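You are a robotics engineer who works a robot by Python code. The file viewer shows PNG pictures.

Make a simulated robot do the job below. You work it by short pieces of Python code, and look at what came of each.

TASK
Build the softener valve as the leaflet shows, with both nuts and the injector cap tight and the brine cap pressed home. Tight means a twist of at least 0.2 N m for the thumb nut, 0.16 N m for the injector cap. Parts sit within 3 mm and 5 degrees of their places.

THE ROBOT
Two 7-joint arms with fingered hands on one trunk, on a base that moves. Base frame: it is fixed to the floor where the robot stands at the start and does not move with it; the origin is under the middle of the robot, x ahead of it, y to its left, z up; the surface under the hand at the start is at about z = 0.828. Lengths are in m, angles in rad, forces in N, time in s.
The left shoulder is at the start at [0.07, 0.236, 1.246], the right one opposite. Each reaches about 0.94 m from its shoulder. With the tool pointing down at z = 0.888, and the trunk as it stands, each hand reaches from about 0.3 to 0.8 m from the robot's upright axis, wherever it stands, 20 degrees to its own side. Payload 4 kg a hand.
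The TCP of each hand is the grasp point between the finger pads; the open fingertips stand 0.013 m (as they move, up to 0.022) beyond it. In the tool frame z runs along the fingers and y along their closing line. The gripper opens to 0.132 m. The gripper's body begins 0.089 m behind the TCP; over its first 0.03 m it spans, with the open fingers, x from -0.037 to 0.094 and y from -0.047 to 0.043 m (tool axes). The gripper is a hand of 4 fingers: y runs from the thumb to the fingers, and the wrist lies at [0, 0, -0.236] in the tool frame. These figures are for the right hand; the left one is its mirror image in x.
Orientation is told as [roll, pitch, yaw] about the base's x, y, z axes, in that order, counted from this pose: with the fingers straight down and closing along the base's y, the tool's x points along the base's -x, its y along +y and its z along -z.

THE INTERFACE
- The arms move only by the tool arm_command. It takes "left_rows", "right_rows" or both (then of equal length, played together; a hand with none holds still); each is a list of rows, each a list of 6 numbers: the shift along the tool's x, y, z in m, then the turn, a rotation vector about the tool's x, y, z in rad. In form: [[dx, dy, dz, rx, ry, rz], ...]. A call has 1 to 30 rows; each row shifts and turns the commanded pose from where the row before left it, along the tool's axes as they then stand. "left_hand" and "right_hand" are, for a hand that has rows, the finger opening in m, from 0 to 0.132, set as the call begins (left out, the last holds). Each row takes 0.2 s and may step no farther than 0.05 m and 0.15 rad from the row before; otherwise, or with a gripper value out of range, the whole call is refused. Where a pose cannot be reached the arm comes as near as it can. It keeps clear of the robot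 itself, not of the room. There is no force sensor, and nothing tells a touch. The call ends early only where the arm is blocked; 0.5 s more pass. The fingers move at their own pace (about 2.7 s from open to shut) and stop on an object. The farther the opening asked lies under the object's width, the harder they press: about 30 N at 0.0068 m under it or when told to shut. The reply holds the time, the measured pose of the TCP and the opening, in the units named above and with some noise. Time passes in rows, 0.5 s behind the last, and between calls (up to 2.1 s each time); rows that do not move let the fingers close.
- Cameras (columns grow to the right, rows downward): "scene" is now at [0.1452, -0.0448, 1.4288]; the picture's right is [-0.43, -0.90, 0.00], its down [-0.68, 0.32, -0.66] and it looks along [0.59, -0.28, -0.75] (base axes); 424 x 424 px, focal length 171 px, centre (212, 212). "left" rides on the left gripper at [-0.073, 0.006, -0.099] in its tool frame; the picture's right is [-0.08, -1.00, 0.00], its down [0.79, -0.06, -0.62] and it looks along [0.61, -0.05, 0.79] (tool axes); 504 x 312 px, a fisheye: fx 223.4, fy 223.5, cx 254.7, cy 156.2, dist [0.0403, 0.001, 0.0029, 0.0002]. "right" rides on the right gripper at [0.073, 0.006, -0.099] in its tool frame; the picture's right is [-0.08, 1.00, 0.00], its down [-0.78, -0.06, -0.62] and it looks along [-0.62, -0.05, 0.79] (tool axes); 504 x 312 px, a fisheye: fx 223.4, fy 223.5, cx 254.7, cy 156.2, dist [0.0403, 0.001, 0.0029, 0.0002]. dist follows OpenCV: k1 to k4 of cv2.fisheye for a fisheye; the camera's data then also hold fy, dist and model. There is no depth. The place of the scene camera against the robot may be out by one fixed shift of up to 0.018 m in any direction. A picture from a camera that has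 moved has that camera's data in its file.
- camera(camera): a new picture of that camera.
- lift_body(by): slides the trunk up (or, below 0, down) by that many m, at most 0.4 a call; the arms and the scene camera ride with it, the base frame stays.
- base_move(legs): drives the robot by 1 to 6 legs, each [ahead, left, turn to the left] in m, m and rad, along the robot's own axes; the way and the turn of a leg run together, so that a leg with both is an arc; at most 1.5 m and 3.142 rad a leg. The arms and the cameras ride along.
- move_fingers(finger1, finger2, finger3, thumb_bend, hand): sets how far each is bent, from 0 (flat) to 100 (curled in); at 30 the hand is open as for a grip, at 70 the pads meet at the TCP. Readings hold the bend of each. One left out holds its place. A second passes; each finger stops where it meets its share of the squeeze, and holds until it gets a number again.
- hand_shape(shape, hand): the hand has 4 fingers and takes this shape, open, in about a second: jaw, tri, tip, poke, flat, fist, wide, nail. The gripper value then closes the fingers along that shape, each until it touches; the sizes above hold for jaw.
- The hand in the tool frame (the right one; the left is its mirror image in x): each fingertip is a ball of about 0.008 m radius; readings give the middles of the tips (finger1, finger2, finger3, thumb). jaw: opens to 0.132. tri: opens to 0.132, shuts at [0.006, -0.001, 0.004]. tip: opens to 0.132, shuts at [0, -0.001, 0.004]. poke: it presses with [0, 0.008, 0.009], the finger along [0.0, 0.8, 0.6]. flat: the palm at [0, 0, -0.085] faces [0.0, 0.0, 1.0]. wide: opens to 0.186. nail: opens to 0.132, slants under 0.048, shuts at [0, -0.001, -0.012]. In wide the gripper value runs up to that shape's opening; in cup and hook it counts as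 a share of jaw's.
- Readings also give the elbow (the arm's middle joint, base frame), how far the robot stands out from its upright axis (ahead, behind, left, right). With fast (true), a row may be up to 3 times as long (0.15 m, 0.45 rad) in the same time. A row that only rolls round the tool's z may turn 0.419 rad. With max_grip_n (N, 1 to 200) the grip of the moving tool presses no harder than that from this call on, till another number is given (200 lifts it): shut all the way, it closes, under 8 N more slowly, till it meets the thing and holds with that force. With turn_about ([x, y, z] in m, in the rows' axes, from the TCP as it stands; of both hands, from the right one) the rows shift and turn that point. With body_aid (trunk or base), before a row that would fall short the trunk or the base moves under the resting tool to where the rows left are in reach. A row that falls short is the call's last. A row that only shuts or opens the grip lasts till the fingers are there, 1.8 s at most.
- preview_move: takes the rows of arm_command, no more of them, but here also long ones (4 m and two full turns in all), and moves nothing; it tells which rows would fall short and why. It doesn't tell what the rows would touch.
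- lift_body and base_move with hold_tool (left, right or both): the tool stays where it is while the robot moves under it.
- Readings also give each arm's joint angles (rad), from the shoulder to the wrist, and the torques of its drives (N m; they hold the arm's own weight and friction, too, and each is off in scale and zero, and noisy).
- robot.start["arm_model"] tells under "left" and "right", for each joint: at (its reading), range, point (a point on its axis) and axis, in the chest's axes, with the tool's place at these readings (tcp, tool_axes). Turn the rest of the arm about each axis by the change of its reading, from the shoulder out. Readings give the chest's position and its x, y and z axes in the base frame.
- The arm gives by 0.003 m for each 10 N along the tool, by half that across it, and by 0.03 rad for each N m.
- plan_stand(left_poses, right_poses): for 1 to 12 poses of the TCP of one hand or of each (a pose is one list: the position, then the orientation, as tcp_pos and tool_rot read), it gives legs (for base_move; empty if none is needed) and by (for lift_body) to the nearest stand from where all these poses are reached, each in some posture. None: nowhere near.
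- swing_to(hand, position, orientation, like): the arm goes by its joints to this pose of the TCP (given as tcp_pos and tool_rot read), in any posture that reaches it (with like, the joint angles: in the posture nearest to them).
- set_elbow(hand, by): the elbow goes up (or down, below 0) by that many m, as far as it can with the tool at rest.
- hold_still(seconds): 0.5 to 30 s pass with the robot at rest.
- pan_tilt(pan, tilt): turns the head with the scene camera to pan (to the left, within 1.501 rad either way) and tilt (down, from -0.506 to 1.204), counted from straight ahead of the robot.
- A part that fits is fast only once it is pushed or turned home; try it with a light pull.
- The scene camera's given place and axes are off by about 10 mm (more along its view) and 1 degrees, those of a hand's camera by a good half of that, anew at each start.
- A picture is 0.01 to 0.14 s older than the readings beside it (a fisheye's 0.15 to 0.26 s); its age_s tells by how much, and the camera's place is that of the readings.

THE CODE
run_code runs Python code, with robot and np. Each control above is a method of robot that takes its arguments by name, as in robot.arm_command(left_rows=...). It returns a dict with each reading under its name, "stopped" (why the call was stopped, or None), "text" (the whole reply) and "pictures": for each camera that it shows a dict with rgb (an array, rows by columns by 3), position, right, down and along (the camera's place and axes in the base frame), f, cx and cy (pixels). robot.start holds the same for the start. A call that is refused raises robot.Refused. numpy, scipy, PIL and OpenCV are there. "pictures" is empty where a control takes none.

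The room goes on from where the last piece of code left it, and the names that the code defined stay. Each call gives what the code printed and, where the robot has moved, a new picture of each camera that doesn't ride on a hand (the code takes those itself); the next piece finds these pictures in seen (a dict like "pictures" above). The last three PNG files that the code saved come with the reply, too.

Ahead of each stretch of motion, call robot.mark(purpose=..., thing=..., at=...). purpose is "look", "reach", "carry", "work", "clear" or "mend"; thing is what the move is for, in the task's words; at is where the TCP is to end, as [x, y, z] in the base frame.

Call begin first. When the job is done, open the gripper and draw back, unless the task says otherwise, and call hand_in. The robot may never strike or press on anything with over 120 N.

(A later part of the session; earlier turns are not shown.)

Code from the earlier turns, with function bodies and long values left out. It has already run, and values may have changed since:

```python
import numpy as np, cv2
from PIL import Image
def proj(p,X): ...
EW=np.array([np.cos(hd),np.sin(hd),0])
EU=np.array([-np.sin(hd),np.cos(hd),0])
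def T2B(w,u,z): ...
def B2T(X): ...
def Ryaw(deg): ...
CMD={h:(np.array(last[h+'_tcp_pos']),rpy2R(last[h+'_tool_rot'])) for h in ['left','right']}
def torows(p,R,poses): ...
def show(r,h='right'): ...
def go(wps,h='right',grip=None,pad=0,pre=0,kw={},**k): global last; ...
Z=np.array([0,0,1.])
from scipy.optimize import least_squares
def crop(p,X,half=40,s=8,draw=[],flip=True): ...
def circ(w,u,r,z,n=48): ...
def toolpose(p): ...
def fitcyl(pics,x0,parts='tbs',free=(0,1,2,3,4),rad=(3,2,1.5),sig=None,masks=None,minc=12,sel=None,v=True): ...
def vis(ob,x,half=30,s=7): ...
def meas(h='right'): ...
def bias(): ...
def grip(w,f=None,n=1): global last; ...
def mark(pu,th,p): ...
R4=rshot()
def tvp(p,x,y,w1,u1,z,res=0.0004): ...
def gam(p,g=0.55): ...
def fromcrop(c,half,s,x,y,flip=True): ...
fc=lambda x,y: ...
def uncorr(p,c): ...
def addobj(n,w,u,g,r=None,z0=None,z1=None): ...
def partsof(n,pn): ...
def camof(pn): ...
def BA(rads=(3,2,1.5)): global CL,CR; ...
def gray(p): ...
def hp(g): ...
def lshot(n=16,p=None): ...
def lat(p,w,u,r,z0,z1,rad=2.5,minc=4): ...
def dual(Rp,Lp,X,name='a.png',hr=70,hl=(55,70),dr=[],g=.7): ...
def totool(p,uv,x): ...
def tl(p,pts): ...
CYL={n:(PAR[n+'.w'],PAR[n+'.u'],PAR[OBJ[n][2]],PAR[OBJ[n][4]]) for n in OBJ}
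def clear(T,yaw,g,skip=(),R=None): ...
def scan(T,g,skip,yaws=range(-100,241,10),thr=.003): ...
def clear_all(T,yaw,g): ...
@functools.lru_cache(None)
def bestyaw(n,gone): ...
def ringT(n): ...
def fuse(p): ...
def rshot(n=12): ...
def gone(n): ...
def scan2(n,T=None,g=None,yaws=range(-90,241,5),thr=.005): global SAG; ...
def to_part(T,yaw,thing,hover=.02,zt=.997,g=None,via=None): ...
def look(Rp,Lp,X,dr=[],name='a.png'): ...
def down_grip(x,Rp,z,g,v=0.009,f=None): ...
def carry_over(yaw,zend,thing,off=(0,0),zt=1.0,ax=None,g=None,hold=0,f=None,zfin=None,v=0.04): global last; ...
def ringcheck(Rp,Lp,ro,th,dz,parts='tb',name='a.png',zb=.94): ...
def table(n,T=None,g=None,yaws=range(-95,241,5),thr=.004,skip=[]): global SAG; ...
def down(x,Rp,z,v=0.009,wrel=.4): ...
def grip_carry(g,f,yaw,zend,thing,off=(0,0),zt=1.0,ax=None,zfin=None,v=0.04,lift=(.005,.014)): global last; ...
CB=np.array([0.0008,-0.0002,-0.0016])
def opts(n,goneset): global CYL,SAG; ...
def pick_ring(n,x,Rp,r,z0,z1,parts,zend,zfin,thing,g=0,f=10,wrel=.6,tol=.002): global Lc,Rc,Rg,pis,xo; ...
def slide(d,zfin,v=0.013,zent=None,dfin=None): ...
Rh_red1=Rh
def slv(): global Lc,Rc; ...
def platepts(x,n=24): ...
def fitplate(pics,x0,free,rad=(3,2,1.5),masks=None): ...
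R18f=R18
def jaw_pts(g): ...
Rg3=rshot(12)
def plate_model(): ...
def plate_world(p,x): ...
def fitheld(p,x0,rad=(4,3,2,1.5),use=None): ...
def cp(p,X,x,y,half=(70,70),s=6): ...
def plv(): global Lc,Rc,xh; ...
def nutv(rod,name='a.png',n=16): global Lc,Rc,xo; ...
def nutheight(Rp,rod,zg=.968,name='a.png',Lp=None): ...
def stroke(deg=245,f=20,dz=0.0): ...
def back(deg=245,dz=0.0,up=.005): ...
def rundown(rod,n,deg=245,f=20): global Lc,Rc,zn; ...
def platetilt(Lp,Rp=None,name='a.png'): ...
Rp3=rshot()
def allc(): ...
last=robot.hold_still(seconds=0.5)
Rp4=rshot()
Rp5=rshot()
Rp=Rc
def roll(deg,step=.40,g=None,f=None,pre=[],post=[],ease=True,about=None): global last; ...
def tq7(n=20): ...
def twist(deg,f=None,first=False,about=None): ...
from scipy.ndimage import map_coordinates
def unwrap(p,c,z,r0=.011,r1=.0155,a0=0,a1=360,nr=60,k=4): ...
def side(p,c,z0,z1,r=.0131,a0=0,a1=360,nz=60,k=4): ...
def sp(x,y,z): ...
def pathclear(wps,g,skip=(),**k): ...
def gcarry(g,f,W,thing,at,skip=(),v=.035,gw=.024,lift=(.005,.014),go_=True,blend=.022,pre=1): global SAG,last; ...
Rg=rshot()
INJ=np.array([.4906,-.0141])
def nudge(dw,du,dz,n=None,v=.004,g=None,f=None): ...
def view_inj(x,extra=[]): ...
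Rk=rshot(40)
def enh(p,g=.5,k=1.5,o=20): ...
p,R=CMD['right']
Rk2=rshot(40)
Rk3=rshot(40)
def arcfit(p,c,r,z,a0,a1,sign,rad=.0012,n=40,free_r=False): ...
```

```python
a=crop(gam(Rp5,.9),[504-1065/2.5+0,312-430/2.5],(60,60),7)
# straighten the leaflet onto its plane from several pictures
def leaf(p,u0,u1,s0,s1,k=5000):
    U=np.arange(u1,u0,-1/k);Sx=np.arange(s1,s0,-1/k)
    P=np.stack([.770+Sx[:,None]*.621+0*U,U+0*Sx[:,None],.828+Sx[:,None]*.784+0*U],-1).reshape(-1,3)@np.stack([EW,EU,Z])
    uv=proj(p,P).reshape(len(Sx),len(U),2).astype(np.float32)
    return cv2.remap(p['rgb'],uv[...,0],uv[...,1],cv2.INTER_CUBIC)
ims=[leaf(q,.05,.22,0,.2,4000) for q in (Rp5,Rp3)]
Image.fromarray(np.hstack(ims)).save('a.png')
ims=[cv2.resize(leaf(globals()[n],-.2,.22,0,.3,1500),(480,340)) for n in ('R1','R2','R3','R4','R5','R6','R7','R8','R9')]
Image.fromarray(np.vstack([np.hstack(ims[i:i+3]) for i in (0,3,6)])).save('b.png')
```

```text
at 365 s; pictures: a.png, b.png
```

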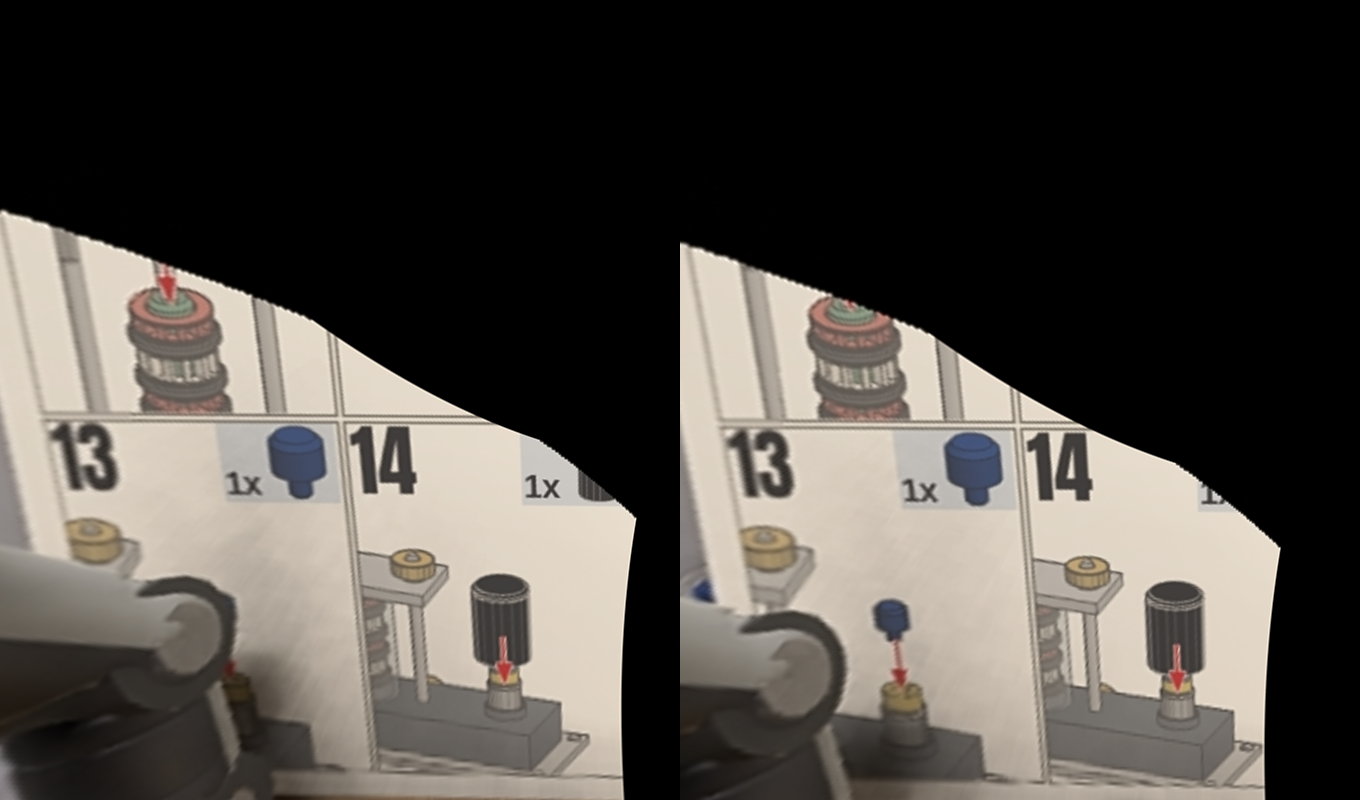

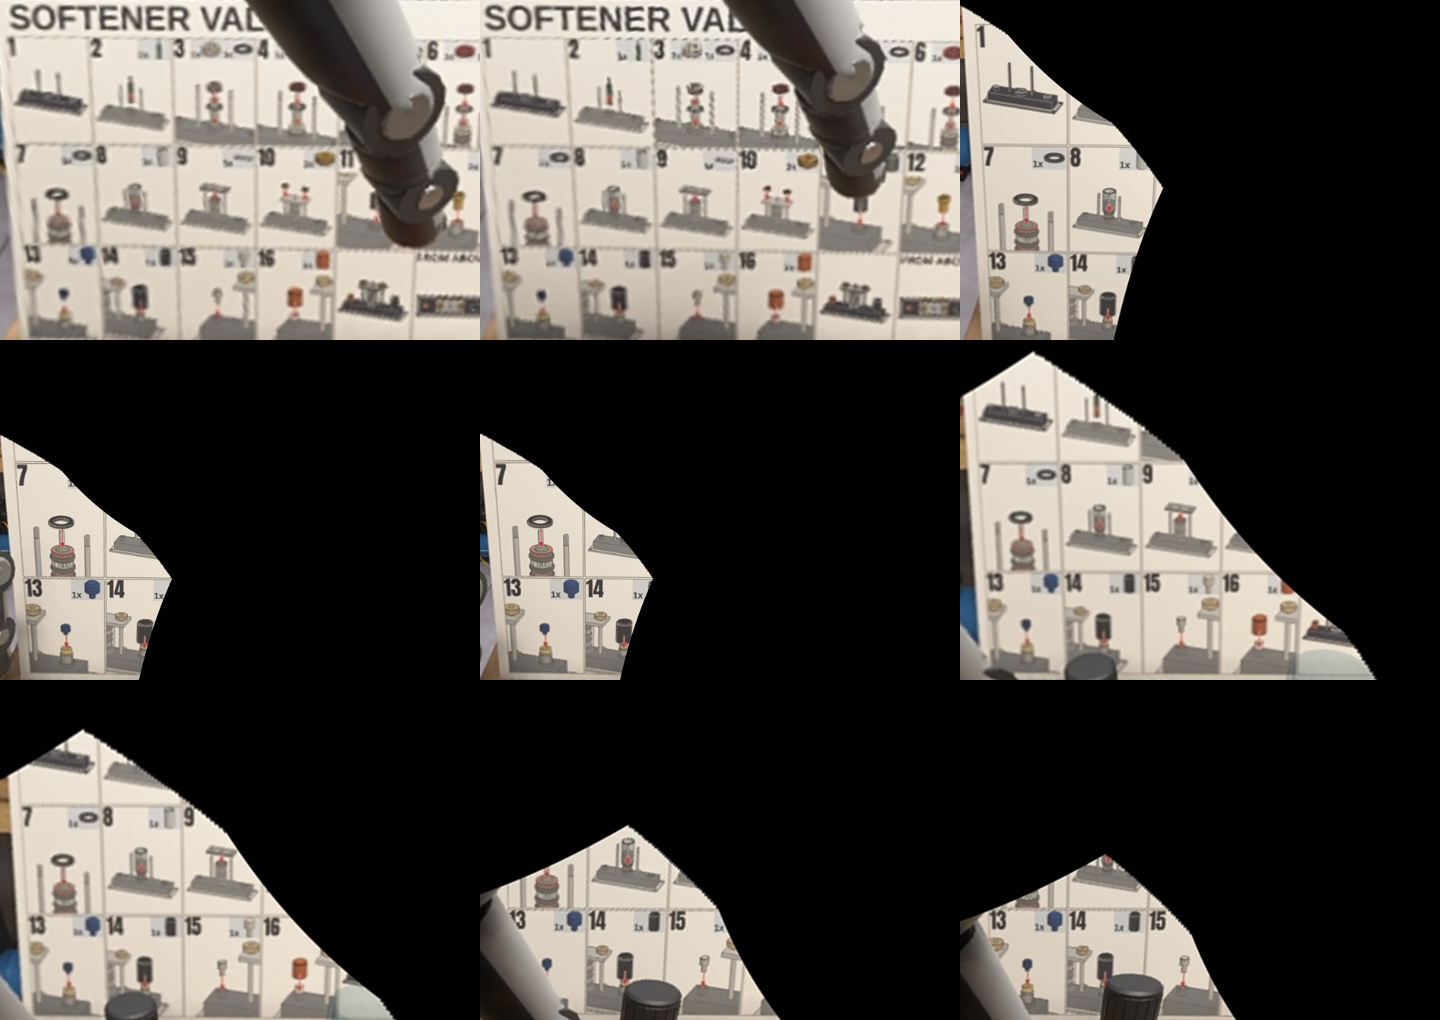

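```python
ims=[leaf(q,.14,.185,-.005,.05,11000) for q in (Rp,Rp4,R4)]
ims2=[leaf(q,.07,.115,-.005,.05,11000) for q in (Rp5,Rp4,Rh_red1)]
Image.fromarray(np.vstack([np.hstack(ims),np.hstack(ims2)])).save('a.png')
```

```text
at 365 s; pictures: a.png
```

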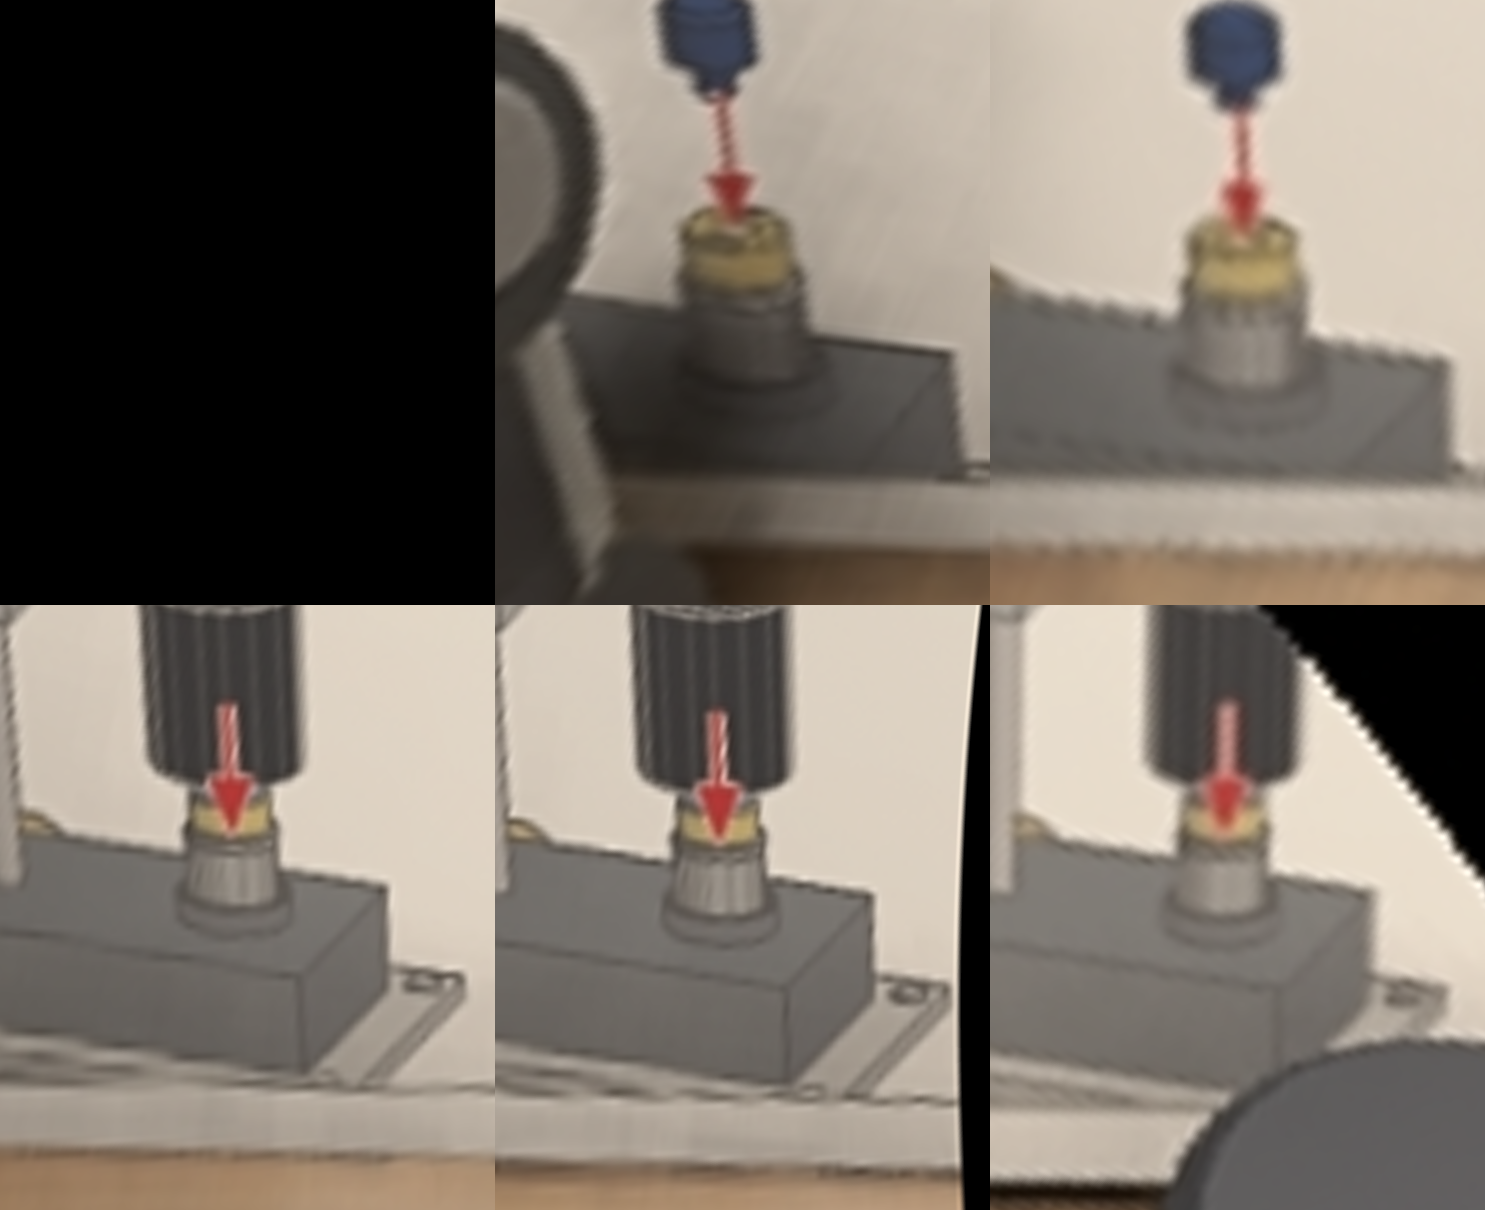

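```python
nudge(.0001,.0006,-.0018,n=2)
Rk4=rshot(40)
zf=.865+(B2T(Rk4['tcp'])[2]-.8821);print('foot z',zf)
def sockfoot(q,zf):
    so=arcfit(q,INJ,.014,.859,215,325,+1);ro=arcfit(q,INJ,.0138,.865,185,355,-1)
    f=arcfit(q,INJ,.0116,zf,190,350,-1);print('socket',so.round(4),ro.round(4),'foot',f.round(4))
sockfoot(Rk4,zf)
Image.fromarray(np.hstack([crop(enh(q,.45,1.6,25),T2B(*INJ,.865),(28,26),14) for q in (Rk,Rk4)])).save('a.png')
```

```text
t 365.3 right T [ 0.4911 -0.0152  0.8815] rpy [-0.1  0.  70. ] cmd-meas mm [-0.2  1.4 -0.4] grip 0.0184 stop None
fused [ 0.491  -0.015   0.8822] cmd-read [-0.2  1.4 -0.4] cmd-cam [-0.1  1.  -1.8]
foot z 0.8650942599784285
socket [ 0.4916 -0.0154  0.014 ] [ 0.49   -0.0127  0.0138] foot [ 0.4915 -0.0147  0.0116]
at 365 s; pictures: scene, a.png
```

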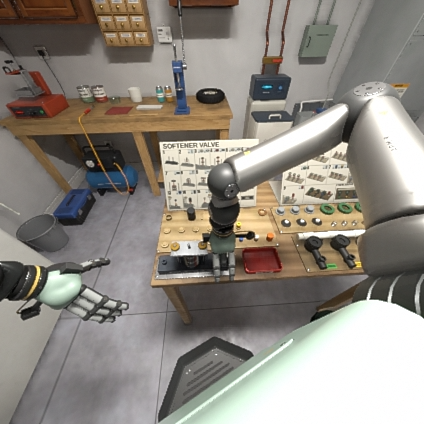

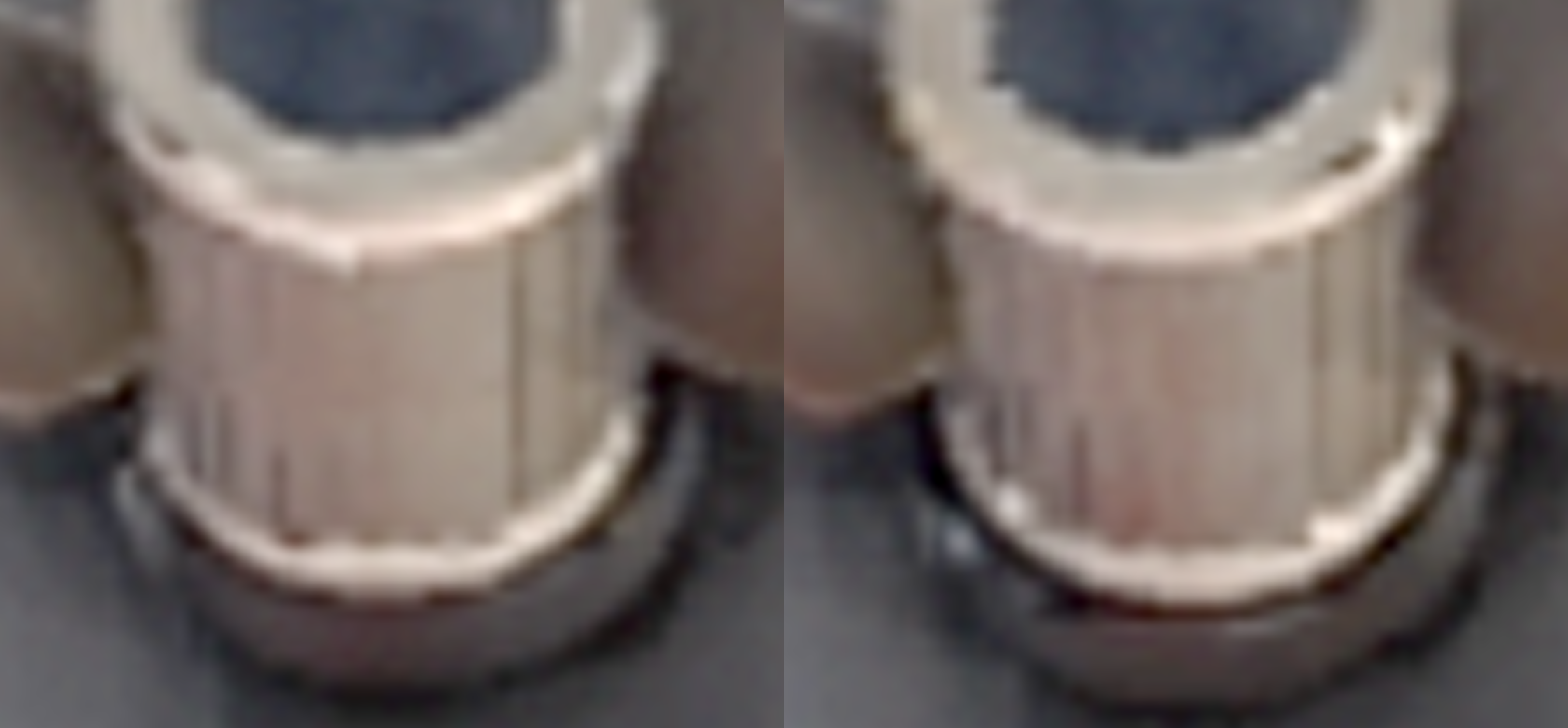

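```python
nudge(-.0002,-.0001,-.003,n=3)
Rk5=rshot(30)
Image.fromarray(np.hstack([crop(enh(q,.45,1.6,25),T2B(*INJ,.872),(30,36),12) for q in (Rk4,Rk5)])).save('a.png')
print(last['right_fingertips'])
```

```text
t 366.0 right T [ 0.4909 -0.014   0.8825] rpy [-0.1 -0.1 70. ] cmd-meas mm [-0.2  0.1 -4.4] grip 0.0186 stop None
fused [ 0.4903 -0.0138  0.8825] cmd-read [-0.2  0.1 -4.4] cmd-cam [ 1.  -0.4 -4.5]
[[0.0229, 0.0779, 0.0045], [-0.0002, 0.0148, 0.0036], [-0.023, 0.0785, 0.0039], [0.0002, -0.0174, 0.003]]
at 366 s; pictures: scene, a.png
```

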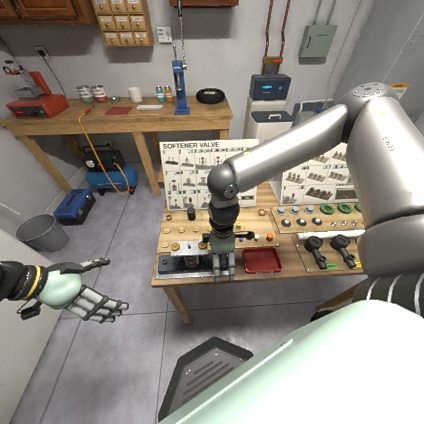

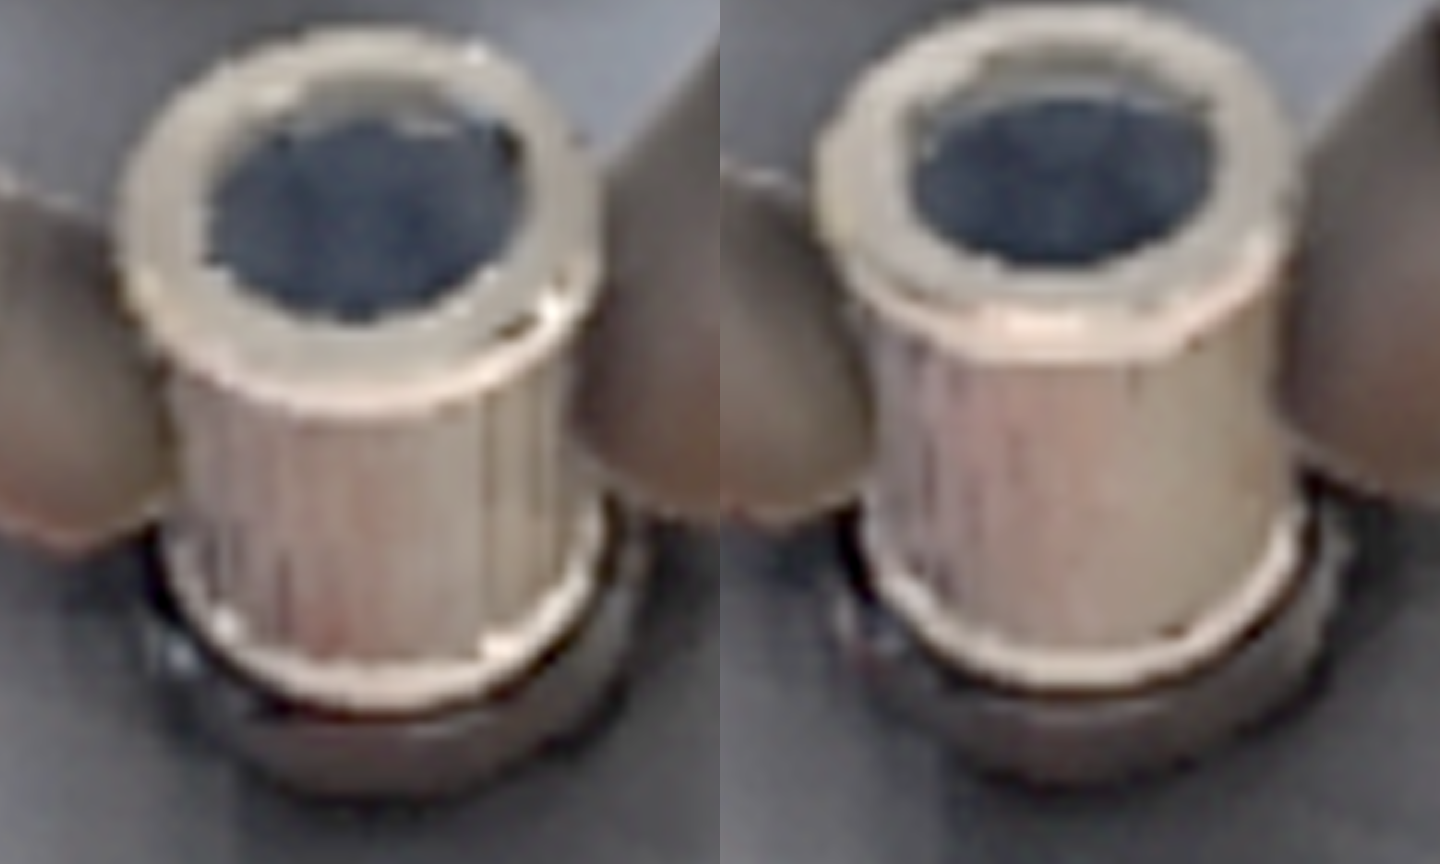

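```python
p,R=CMD['right']
ps=[(p+T2B(*d),R) for d in [(0,.0001,.0025),(0,.0005,.0046),(0,.00085,.0046),(0,.00085,.0034),(0,.00085,.0018),(0,.00085,0)]]
last=robot.arm_command(right_rows=torows(p,R,ps));CMD['right']=ps[-1];show(last)
Rk6=rshot(30)
Image.fromarray(np.hstack([crop(enh(q,.45,1.6,25),T2B(*INJ,.872),(30,36),12) for q in (Rk5,Rk6)])).save('a.png')
print(last['right_fingertips'])
```

```text
t 367.4 right T [ 0.491  -0.0148  0.8799] rpy [-0.1  0.  70. ] cmd-meas mm [-0.3  1.8 -1.8] grip 0.0185 stop None
fused [ 0.4911 -0.0144  0.8796] cmd-read [-0.3  1.8 -1.8] cmd-cam [-0.5  1.  -1.1]
[[0.0229, 0.0779, 0.0045], [-0.0002, 0.0148, 0.0036], [-0.023, 0.0785, 0.0039], [0.0002, -0.0174, 0.003]]
at 367 s; pictures: scene, a.png
```

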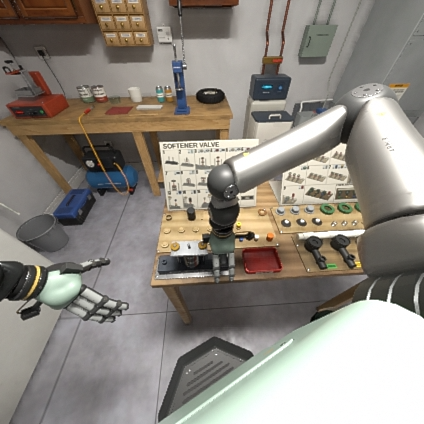

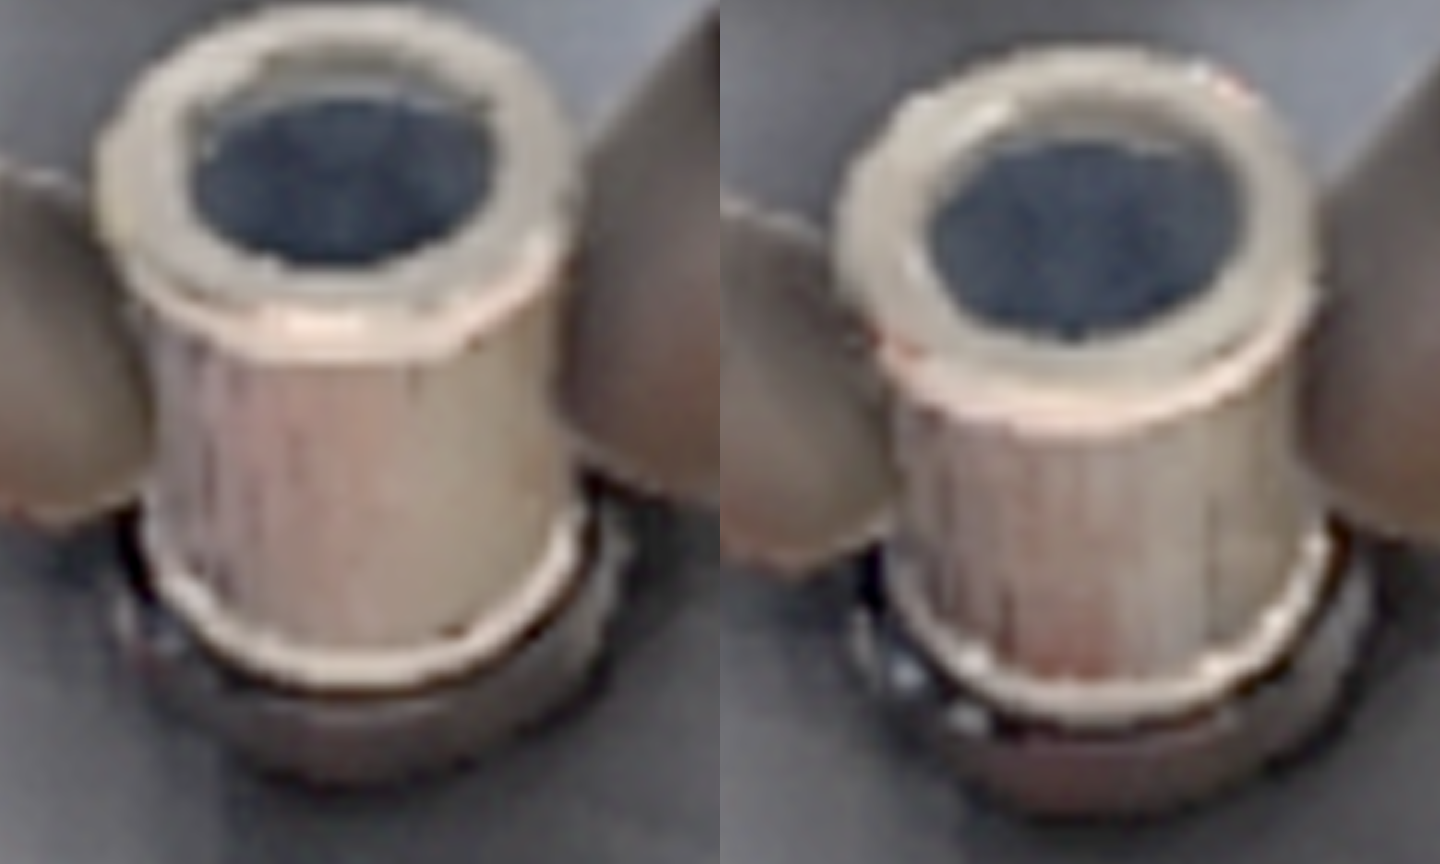

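```python
mark('carry','injector screen',T2B(*INJ,.876))
nudge(0,-.0002,-.004,n=3)
Rk7=rshot(30);Lk7=lshot(30)
Image.fromarray(np.hstack([crop(enh(q,.45,1.6,25),T2B(*INJ,.872),(30,36),12) for q in (Rk6,Rk7)])).save('a.png')
print(last['right_fingertips'])
T=B2T(Rk7['tcp'])
for z in (.882,.883,.884,.885,.886):print(z,arcfit(Rk7,INJ,.0114,z,0,360,-1,n=90,rad=.002).round(4))
```

```text
t 368.2 right T [ 0.4901 -0.0153  0.877 ] rpy [-0.1 -0.1 70. ] cmd-meas mm [ 0.6  2.  -2.9] grip 0.0184 stop None
fused [ 0.4902 -0.0145  0.877 ] cmd-read [ 0.6  2.  -2.9] cmd-cam [ 0.5  0.6 -2.9]
left align 0.912 [ 1.63 -0.76]
[[0.0229, 0.0779, 0.0045], [-0.0002, 0.0148, 0.0036], [-0.023, 0.0785, 0.0039], [0.0002, -0.0174, 0.003]]
0.882 [ 0.4902 -0.0115  0.0114]
0.883 [ 0.4903 -0.0123  0.0114]
0.884 [ 0.4904 -0.0131  0.0114]
0.885 [ 0.4906 -0.0139  0.0114]
0.886 [ 0.4908 -0.0148  0.0114]
at 368 s; pictures: scene, a.png
```

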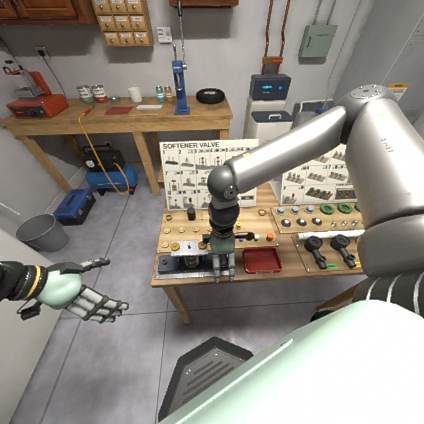

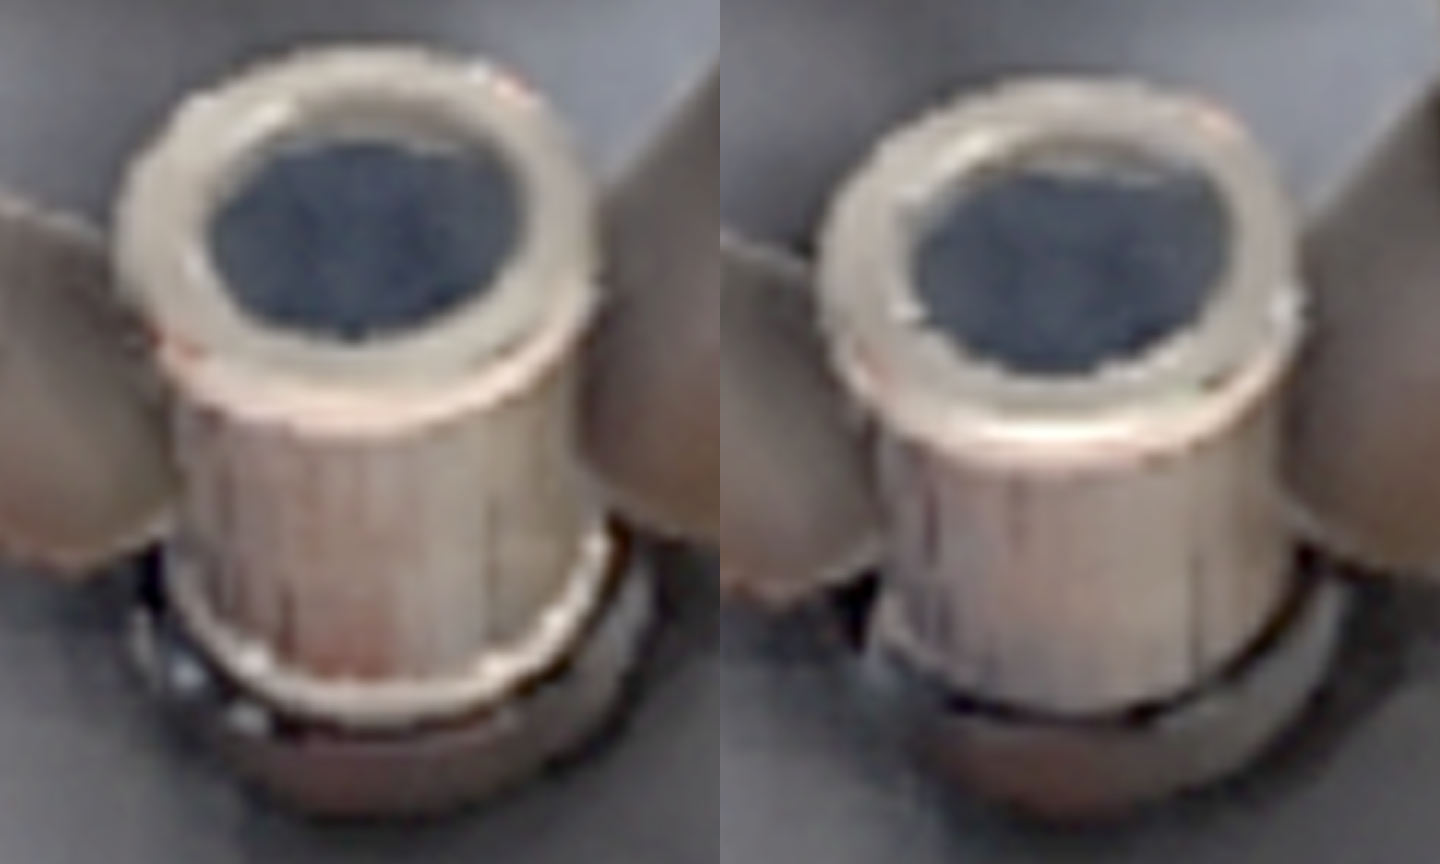

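```python
CYL['inj2']=(*INJ,.0114,.885)
def reach(W,g,thing,at,skip=(),v=.035,blend=.02,pre=1,gchk=None,thr=0.0):
    wps=[(T2B(*(np.array(T)+CB)),Ryaw(y)) for T,y in W]
    m=pathclear(wps,gchk or g,skip,v=v,blend=blend,om=.145)
    assert m>thr
    mark('reach',thing,T2B(*at));go(wps,v=v,blend=blend,om=.145,grip=g,pre=pre)
T=B2T(CMD['right'][0])-CB;Ty=(.645,-.1091)
reach([((*T[:2],.918),70),((*Ty,.918),32),((*Ty,.880),30)],.029,'yellow injector',(*Ty,.857),skip=['inj'],thr=-.001)
Rh=rshot(16);Rh_y=Rh
xy,ob=fitcyl([Rh],[*Ty,.0093,.847,.856],'Tb',free=(0,1,2,3),minc=6,rad=(5,3,2,1.5))
Image.fromarray(vis(ob,xy,32,12)).save('a.png')
Image.fromarray(cv2.resize(gam(Rh,.8)['rgb'][::-1,::-1],None,fx=2.5,fy=2.5,interpolation=cv2.INTER_CUBIC)).save('b.png')
Lc=lshot(30)
Image.fromarray(crop(enh(Lc,.6,1.3,20),T2B(*INJ,.872),(22,20),20,[(circ(*INJ,.0114,.8845),(255,0,255)),(circ(*INJ,.014,.865),(0,255,255))])).save('c.png')
```

```text
9 rows 3(inj2) 19 24 29 36 47 44 24 15
t 372.1 right T [ 0.6441 -0.1103  0.8792] rpy [ 0.  0. 30.] cmd-meas mm [ 1.7  1.  -1.2] grip 0.0287 stop None
fused [ 0.6448 -0.1103  0.8794] cmd-read [ 1.7  1.  -1.2] cmd-cam [ 0.4  0.9 -1.5]
[ 0.644  -0.1079  0.0093  0.8478  0.856 ] med res 0.2 n 56
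left align 0.959 [ 1.71 -0.8 ]
at 372 s; pictures: scene, a.png, b.png, c.png
```

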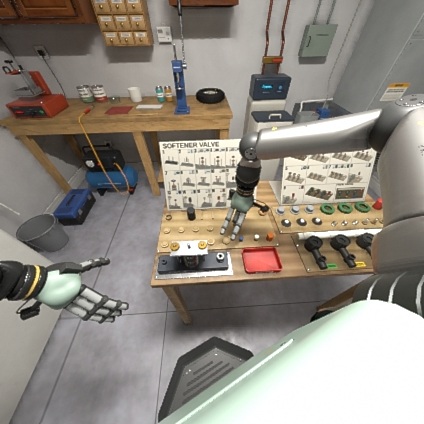

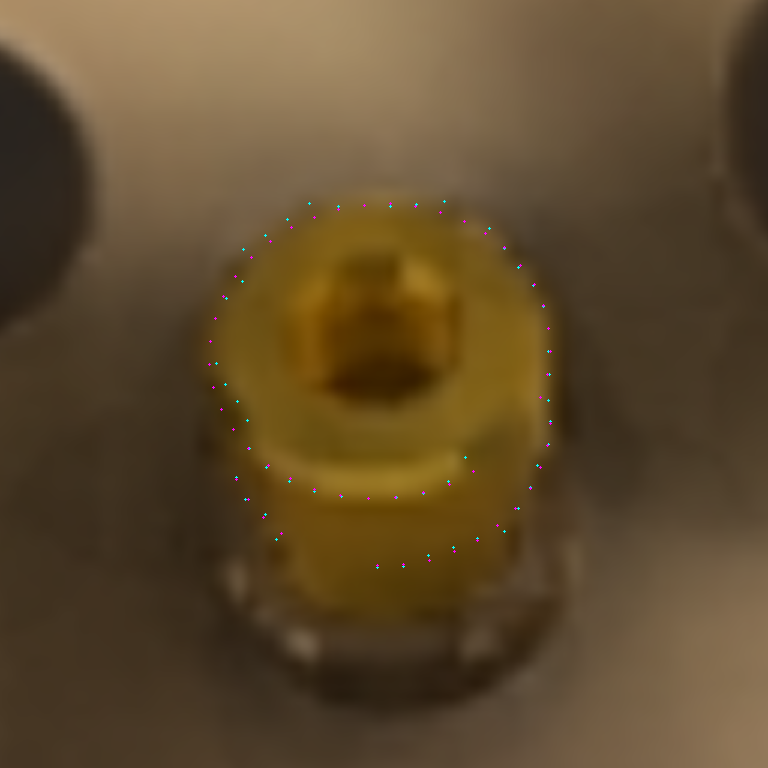

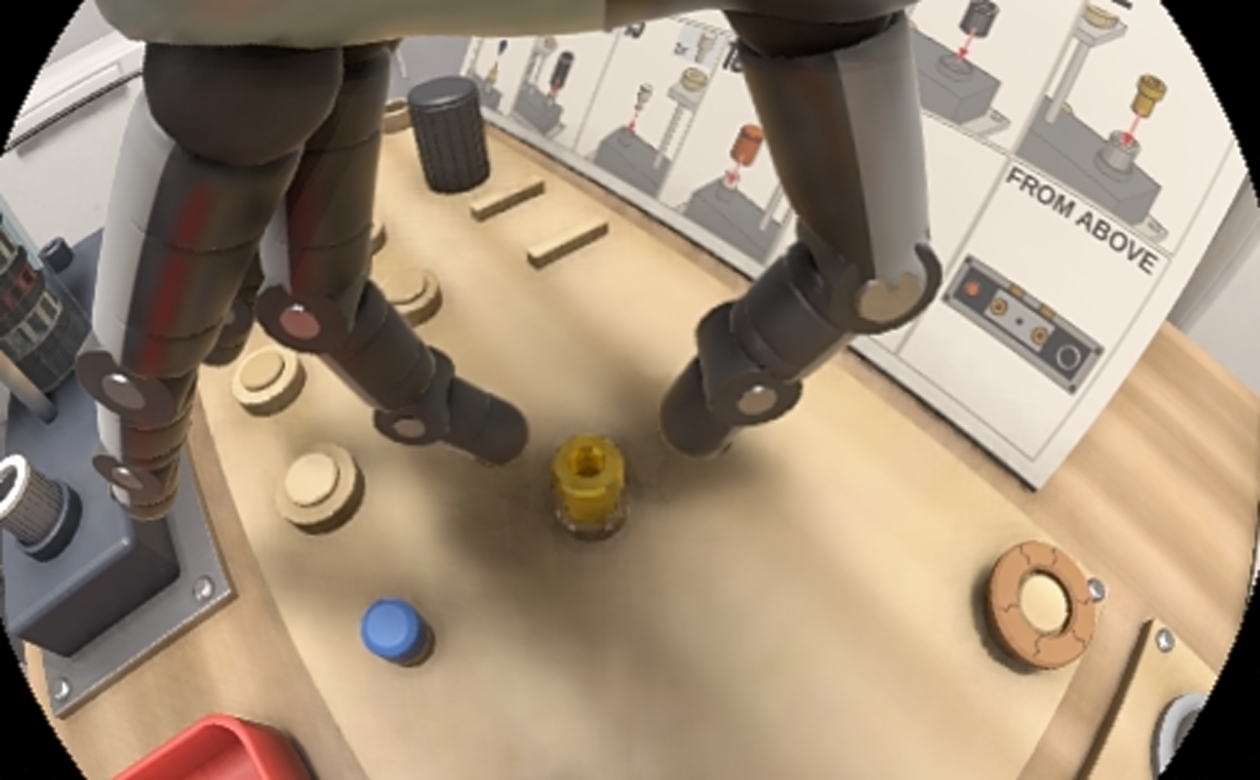

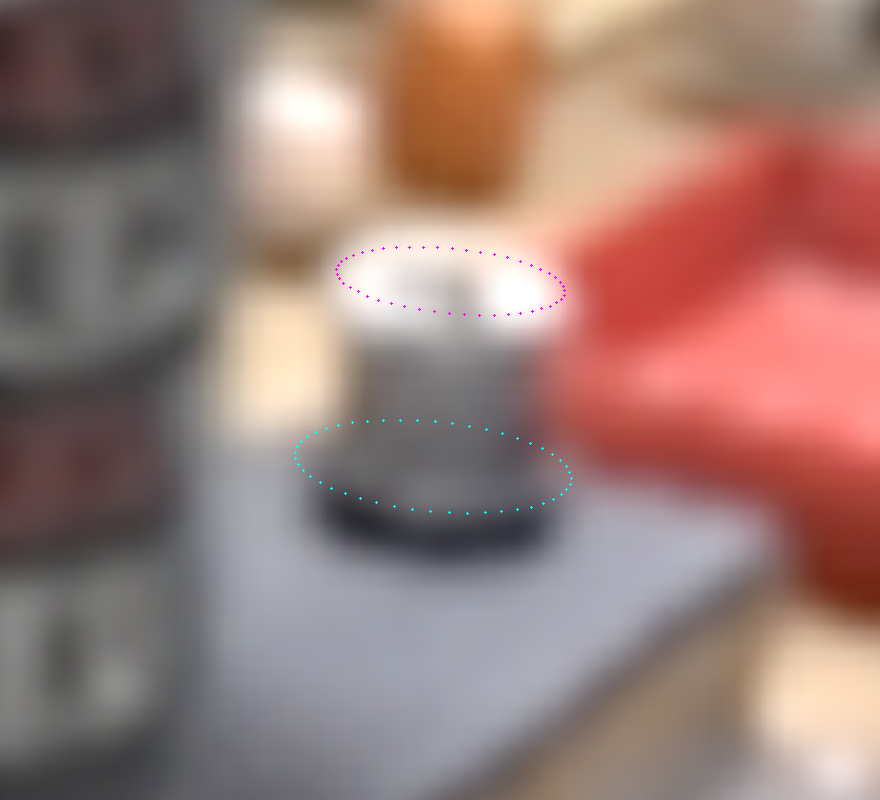

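```python
xy2,ob=fitcyl([Rh,Rg3,R18f],[.644,-.1083,.0093,.847,.856],'T',free=(0,1,2,4),minc=6,rad=(3,2,1.5))
Image.fromarray(vis(ob,xy2,28,8)).save('a.png')
for q in (Rh,Rg3,R18f): fitcyl([q],[*xy2[:3],.847,.856],'T',free=(0,1),minc=6,rad=(3,2,1.5))
ims=[leaf(q,-.2,-.14,.10,.19,8000) for q in (Rh,)]
Image.fromarray(np.hstack(ims)).save('b.png')
```

```text
[ 0.644  -0.1081  0.0093  0.847   0.8563] med res 0.48 n 121
[ 0.644  -0.108   0.0093  0.847   0.856 ] med res 0.21 n 39
[ 0.6431 -0.1085  0.0093  0.847   0.856 ] med res 0.25 n 42
[ 0.6449 -0.1079  0.0093  0.847   0.856 ] med res 0.23 n 42
at 372 s; pictures: a.png, b.png
```

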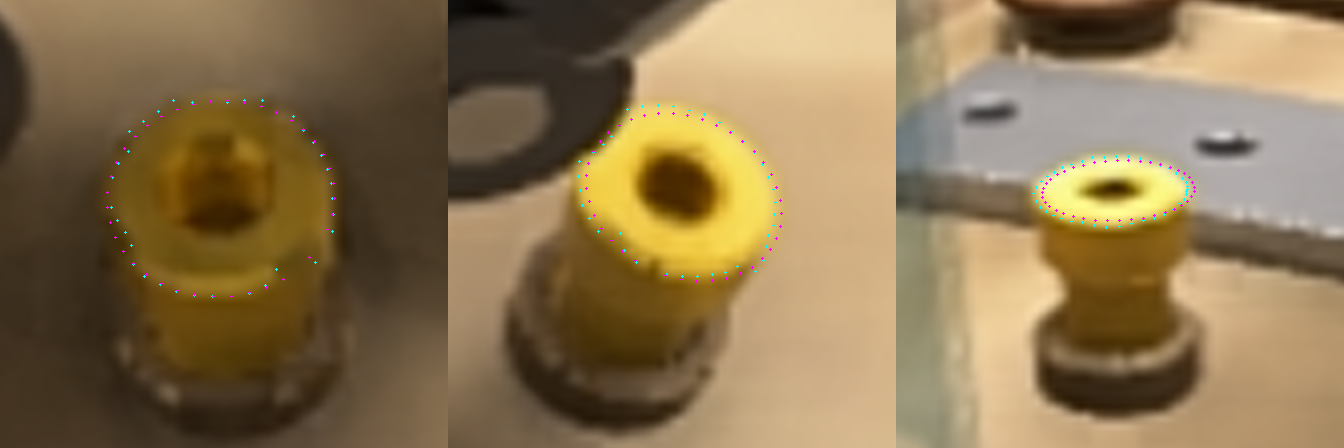

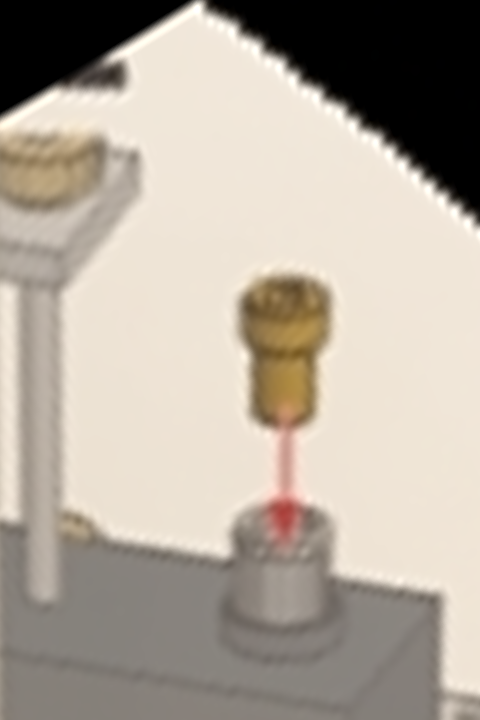

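```python
down((.644,-.108),Rh,.8560,wrel=.5)
Rg=rshot()
T=B2T(Rg['tcp']);x,ob=fitcyl([Rg],[.644,-.108,.0093,.848,.856],'T',free=(0,1),minc=5,rad=(3,2,1.5))
print('part-tcp tool',(Rg['R'].T@T2B(*(x[:2]-T[:2]),0)*1e3).round(1))
Image.fromarray(vis(ob,x,50,8)).save('a.png')
Wy=[((*T[:2],.922),30),((.53,-.05,.928),68),((*INJ,.926),70),((*INJ,.914),70)]
gcarry(0.0,10,Wy,'yellow injector',(*INJ,.893),skip=['yellow'],go_=False,gw=.02)
```

```text
t 373.4 right T [ 0.6426 -0.1085  0.8546] rpy [ 0.  0. 30.] cmd-meas mm [ 2.4  0.9 -0.3] grip 0.0287 stop None
fused [ 0.6435 -0.108   0.8554] cmd-read [ 2.4  0.9 -0.3] cmd-cam [ 0.4 -0.2 -1.9]
[ 0.6441 -0.11    0.0093  0.848   0.856 ] med res 0.24 n 35
part-tcp tool [ 1.2 -1.7 -0. ]
12 rows 7(seal5) 16 31 55 54 40 30 31 40 29 26 17
every row is in reach
right fingertips at the last pose, as now bent (base frame): [[0.346, -0.182, 0.925], [0.429, -0.188, 0.907], [0.363, -0.14, 0.924], [0.473, -0.204, 0.909]]
at 373 s; pictures: scene, a.png
```

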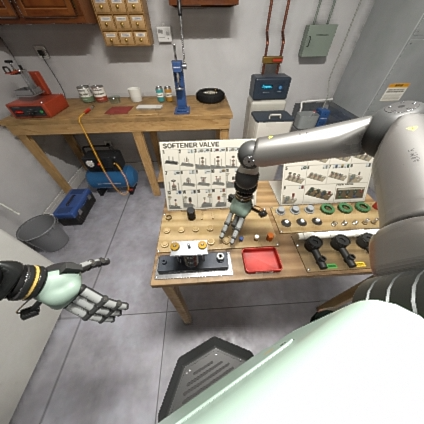

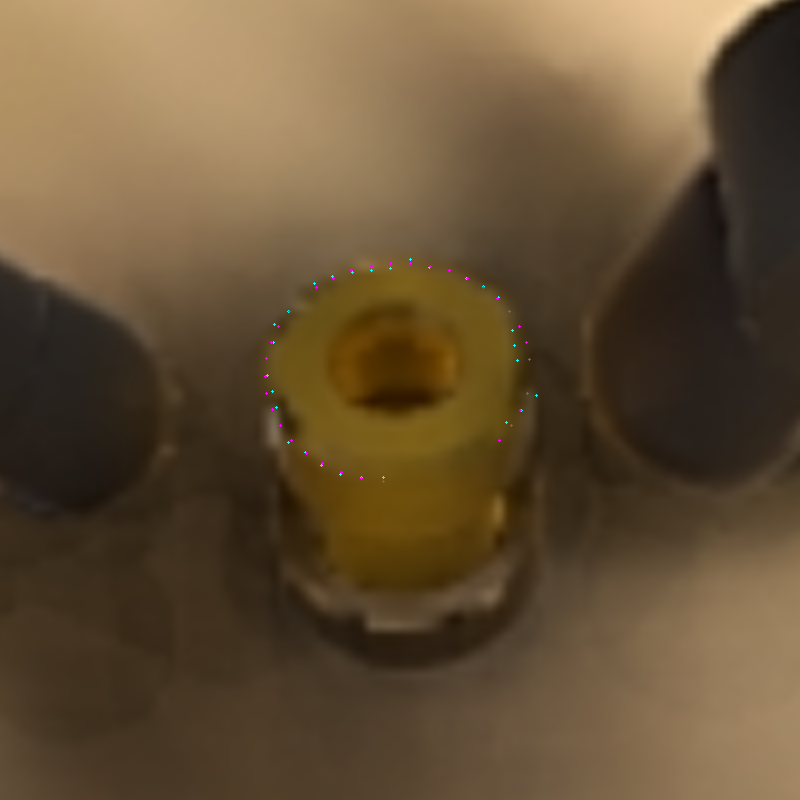

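```python
gcarry(0.0,10,Wy,'yellow injector',(*INJ,.893),skip=['yellow'],gw=.02)
gone('yellow')
Rc=rshot(30);Lc=lshot(30);T=B2T(Rc['tcp']);print(last['right_fingertips'])
dr=[(circ(*INJ,.0114,.8845),(0,255,255)),(circ(*INJ,.0075,.8845),(0,255,255)),(circ(*T[:2],.0093,T[2]+.0006),(255,0,255)),(circ(*T[:2],.0068,T[2]-.025),(255,0,255))]
X=T2B(*INJ,.897)
Image.fromarray(np.hstack([crop(enh(Rc,.55,1.3,15),X,(34,44),11,dr),crop(enh(Lc,.7,1.2,10),X,(17,24.2),20,dr)])).save('a.png')
```

```text
12 rows 7(seal5) 16 31 55 54 40 30 31 40 29 26 17
t 377.3 right T [ 0.4907 -0.0124  0.9121] rpy [ 0.3 -0.1 69.8] cmd-meas mm [ 0.7 -1.9 -0.1] grip 0.014 stop None
fused [ 0.4913 -0.0126  0.9132] cmd-read [ 0.7 -1.9 -0.1] cmd-cam [-0.6 -1.5 -2.4]
left align 0.942 [ 1.56 -0.55]
[[0.0225, 0.0783, 0.0045], [0.0008, 0.013, 0.005], [-0.0235, 0.0779, 0.0033], [0.0001, -0.017, 0.0035]]
at 377 s; pictures: scene, a.png
```

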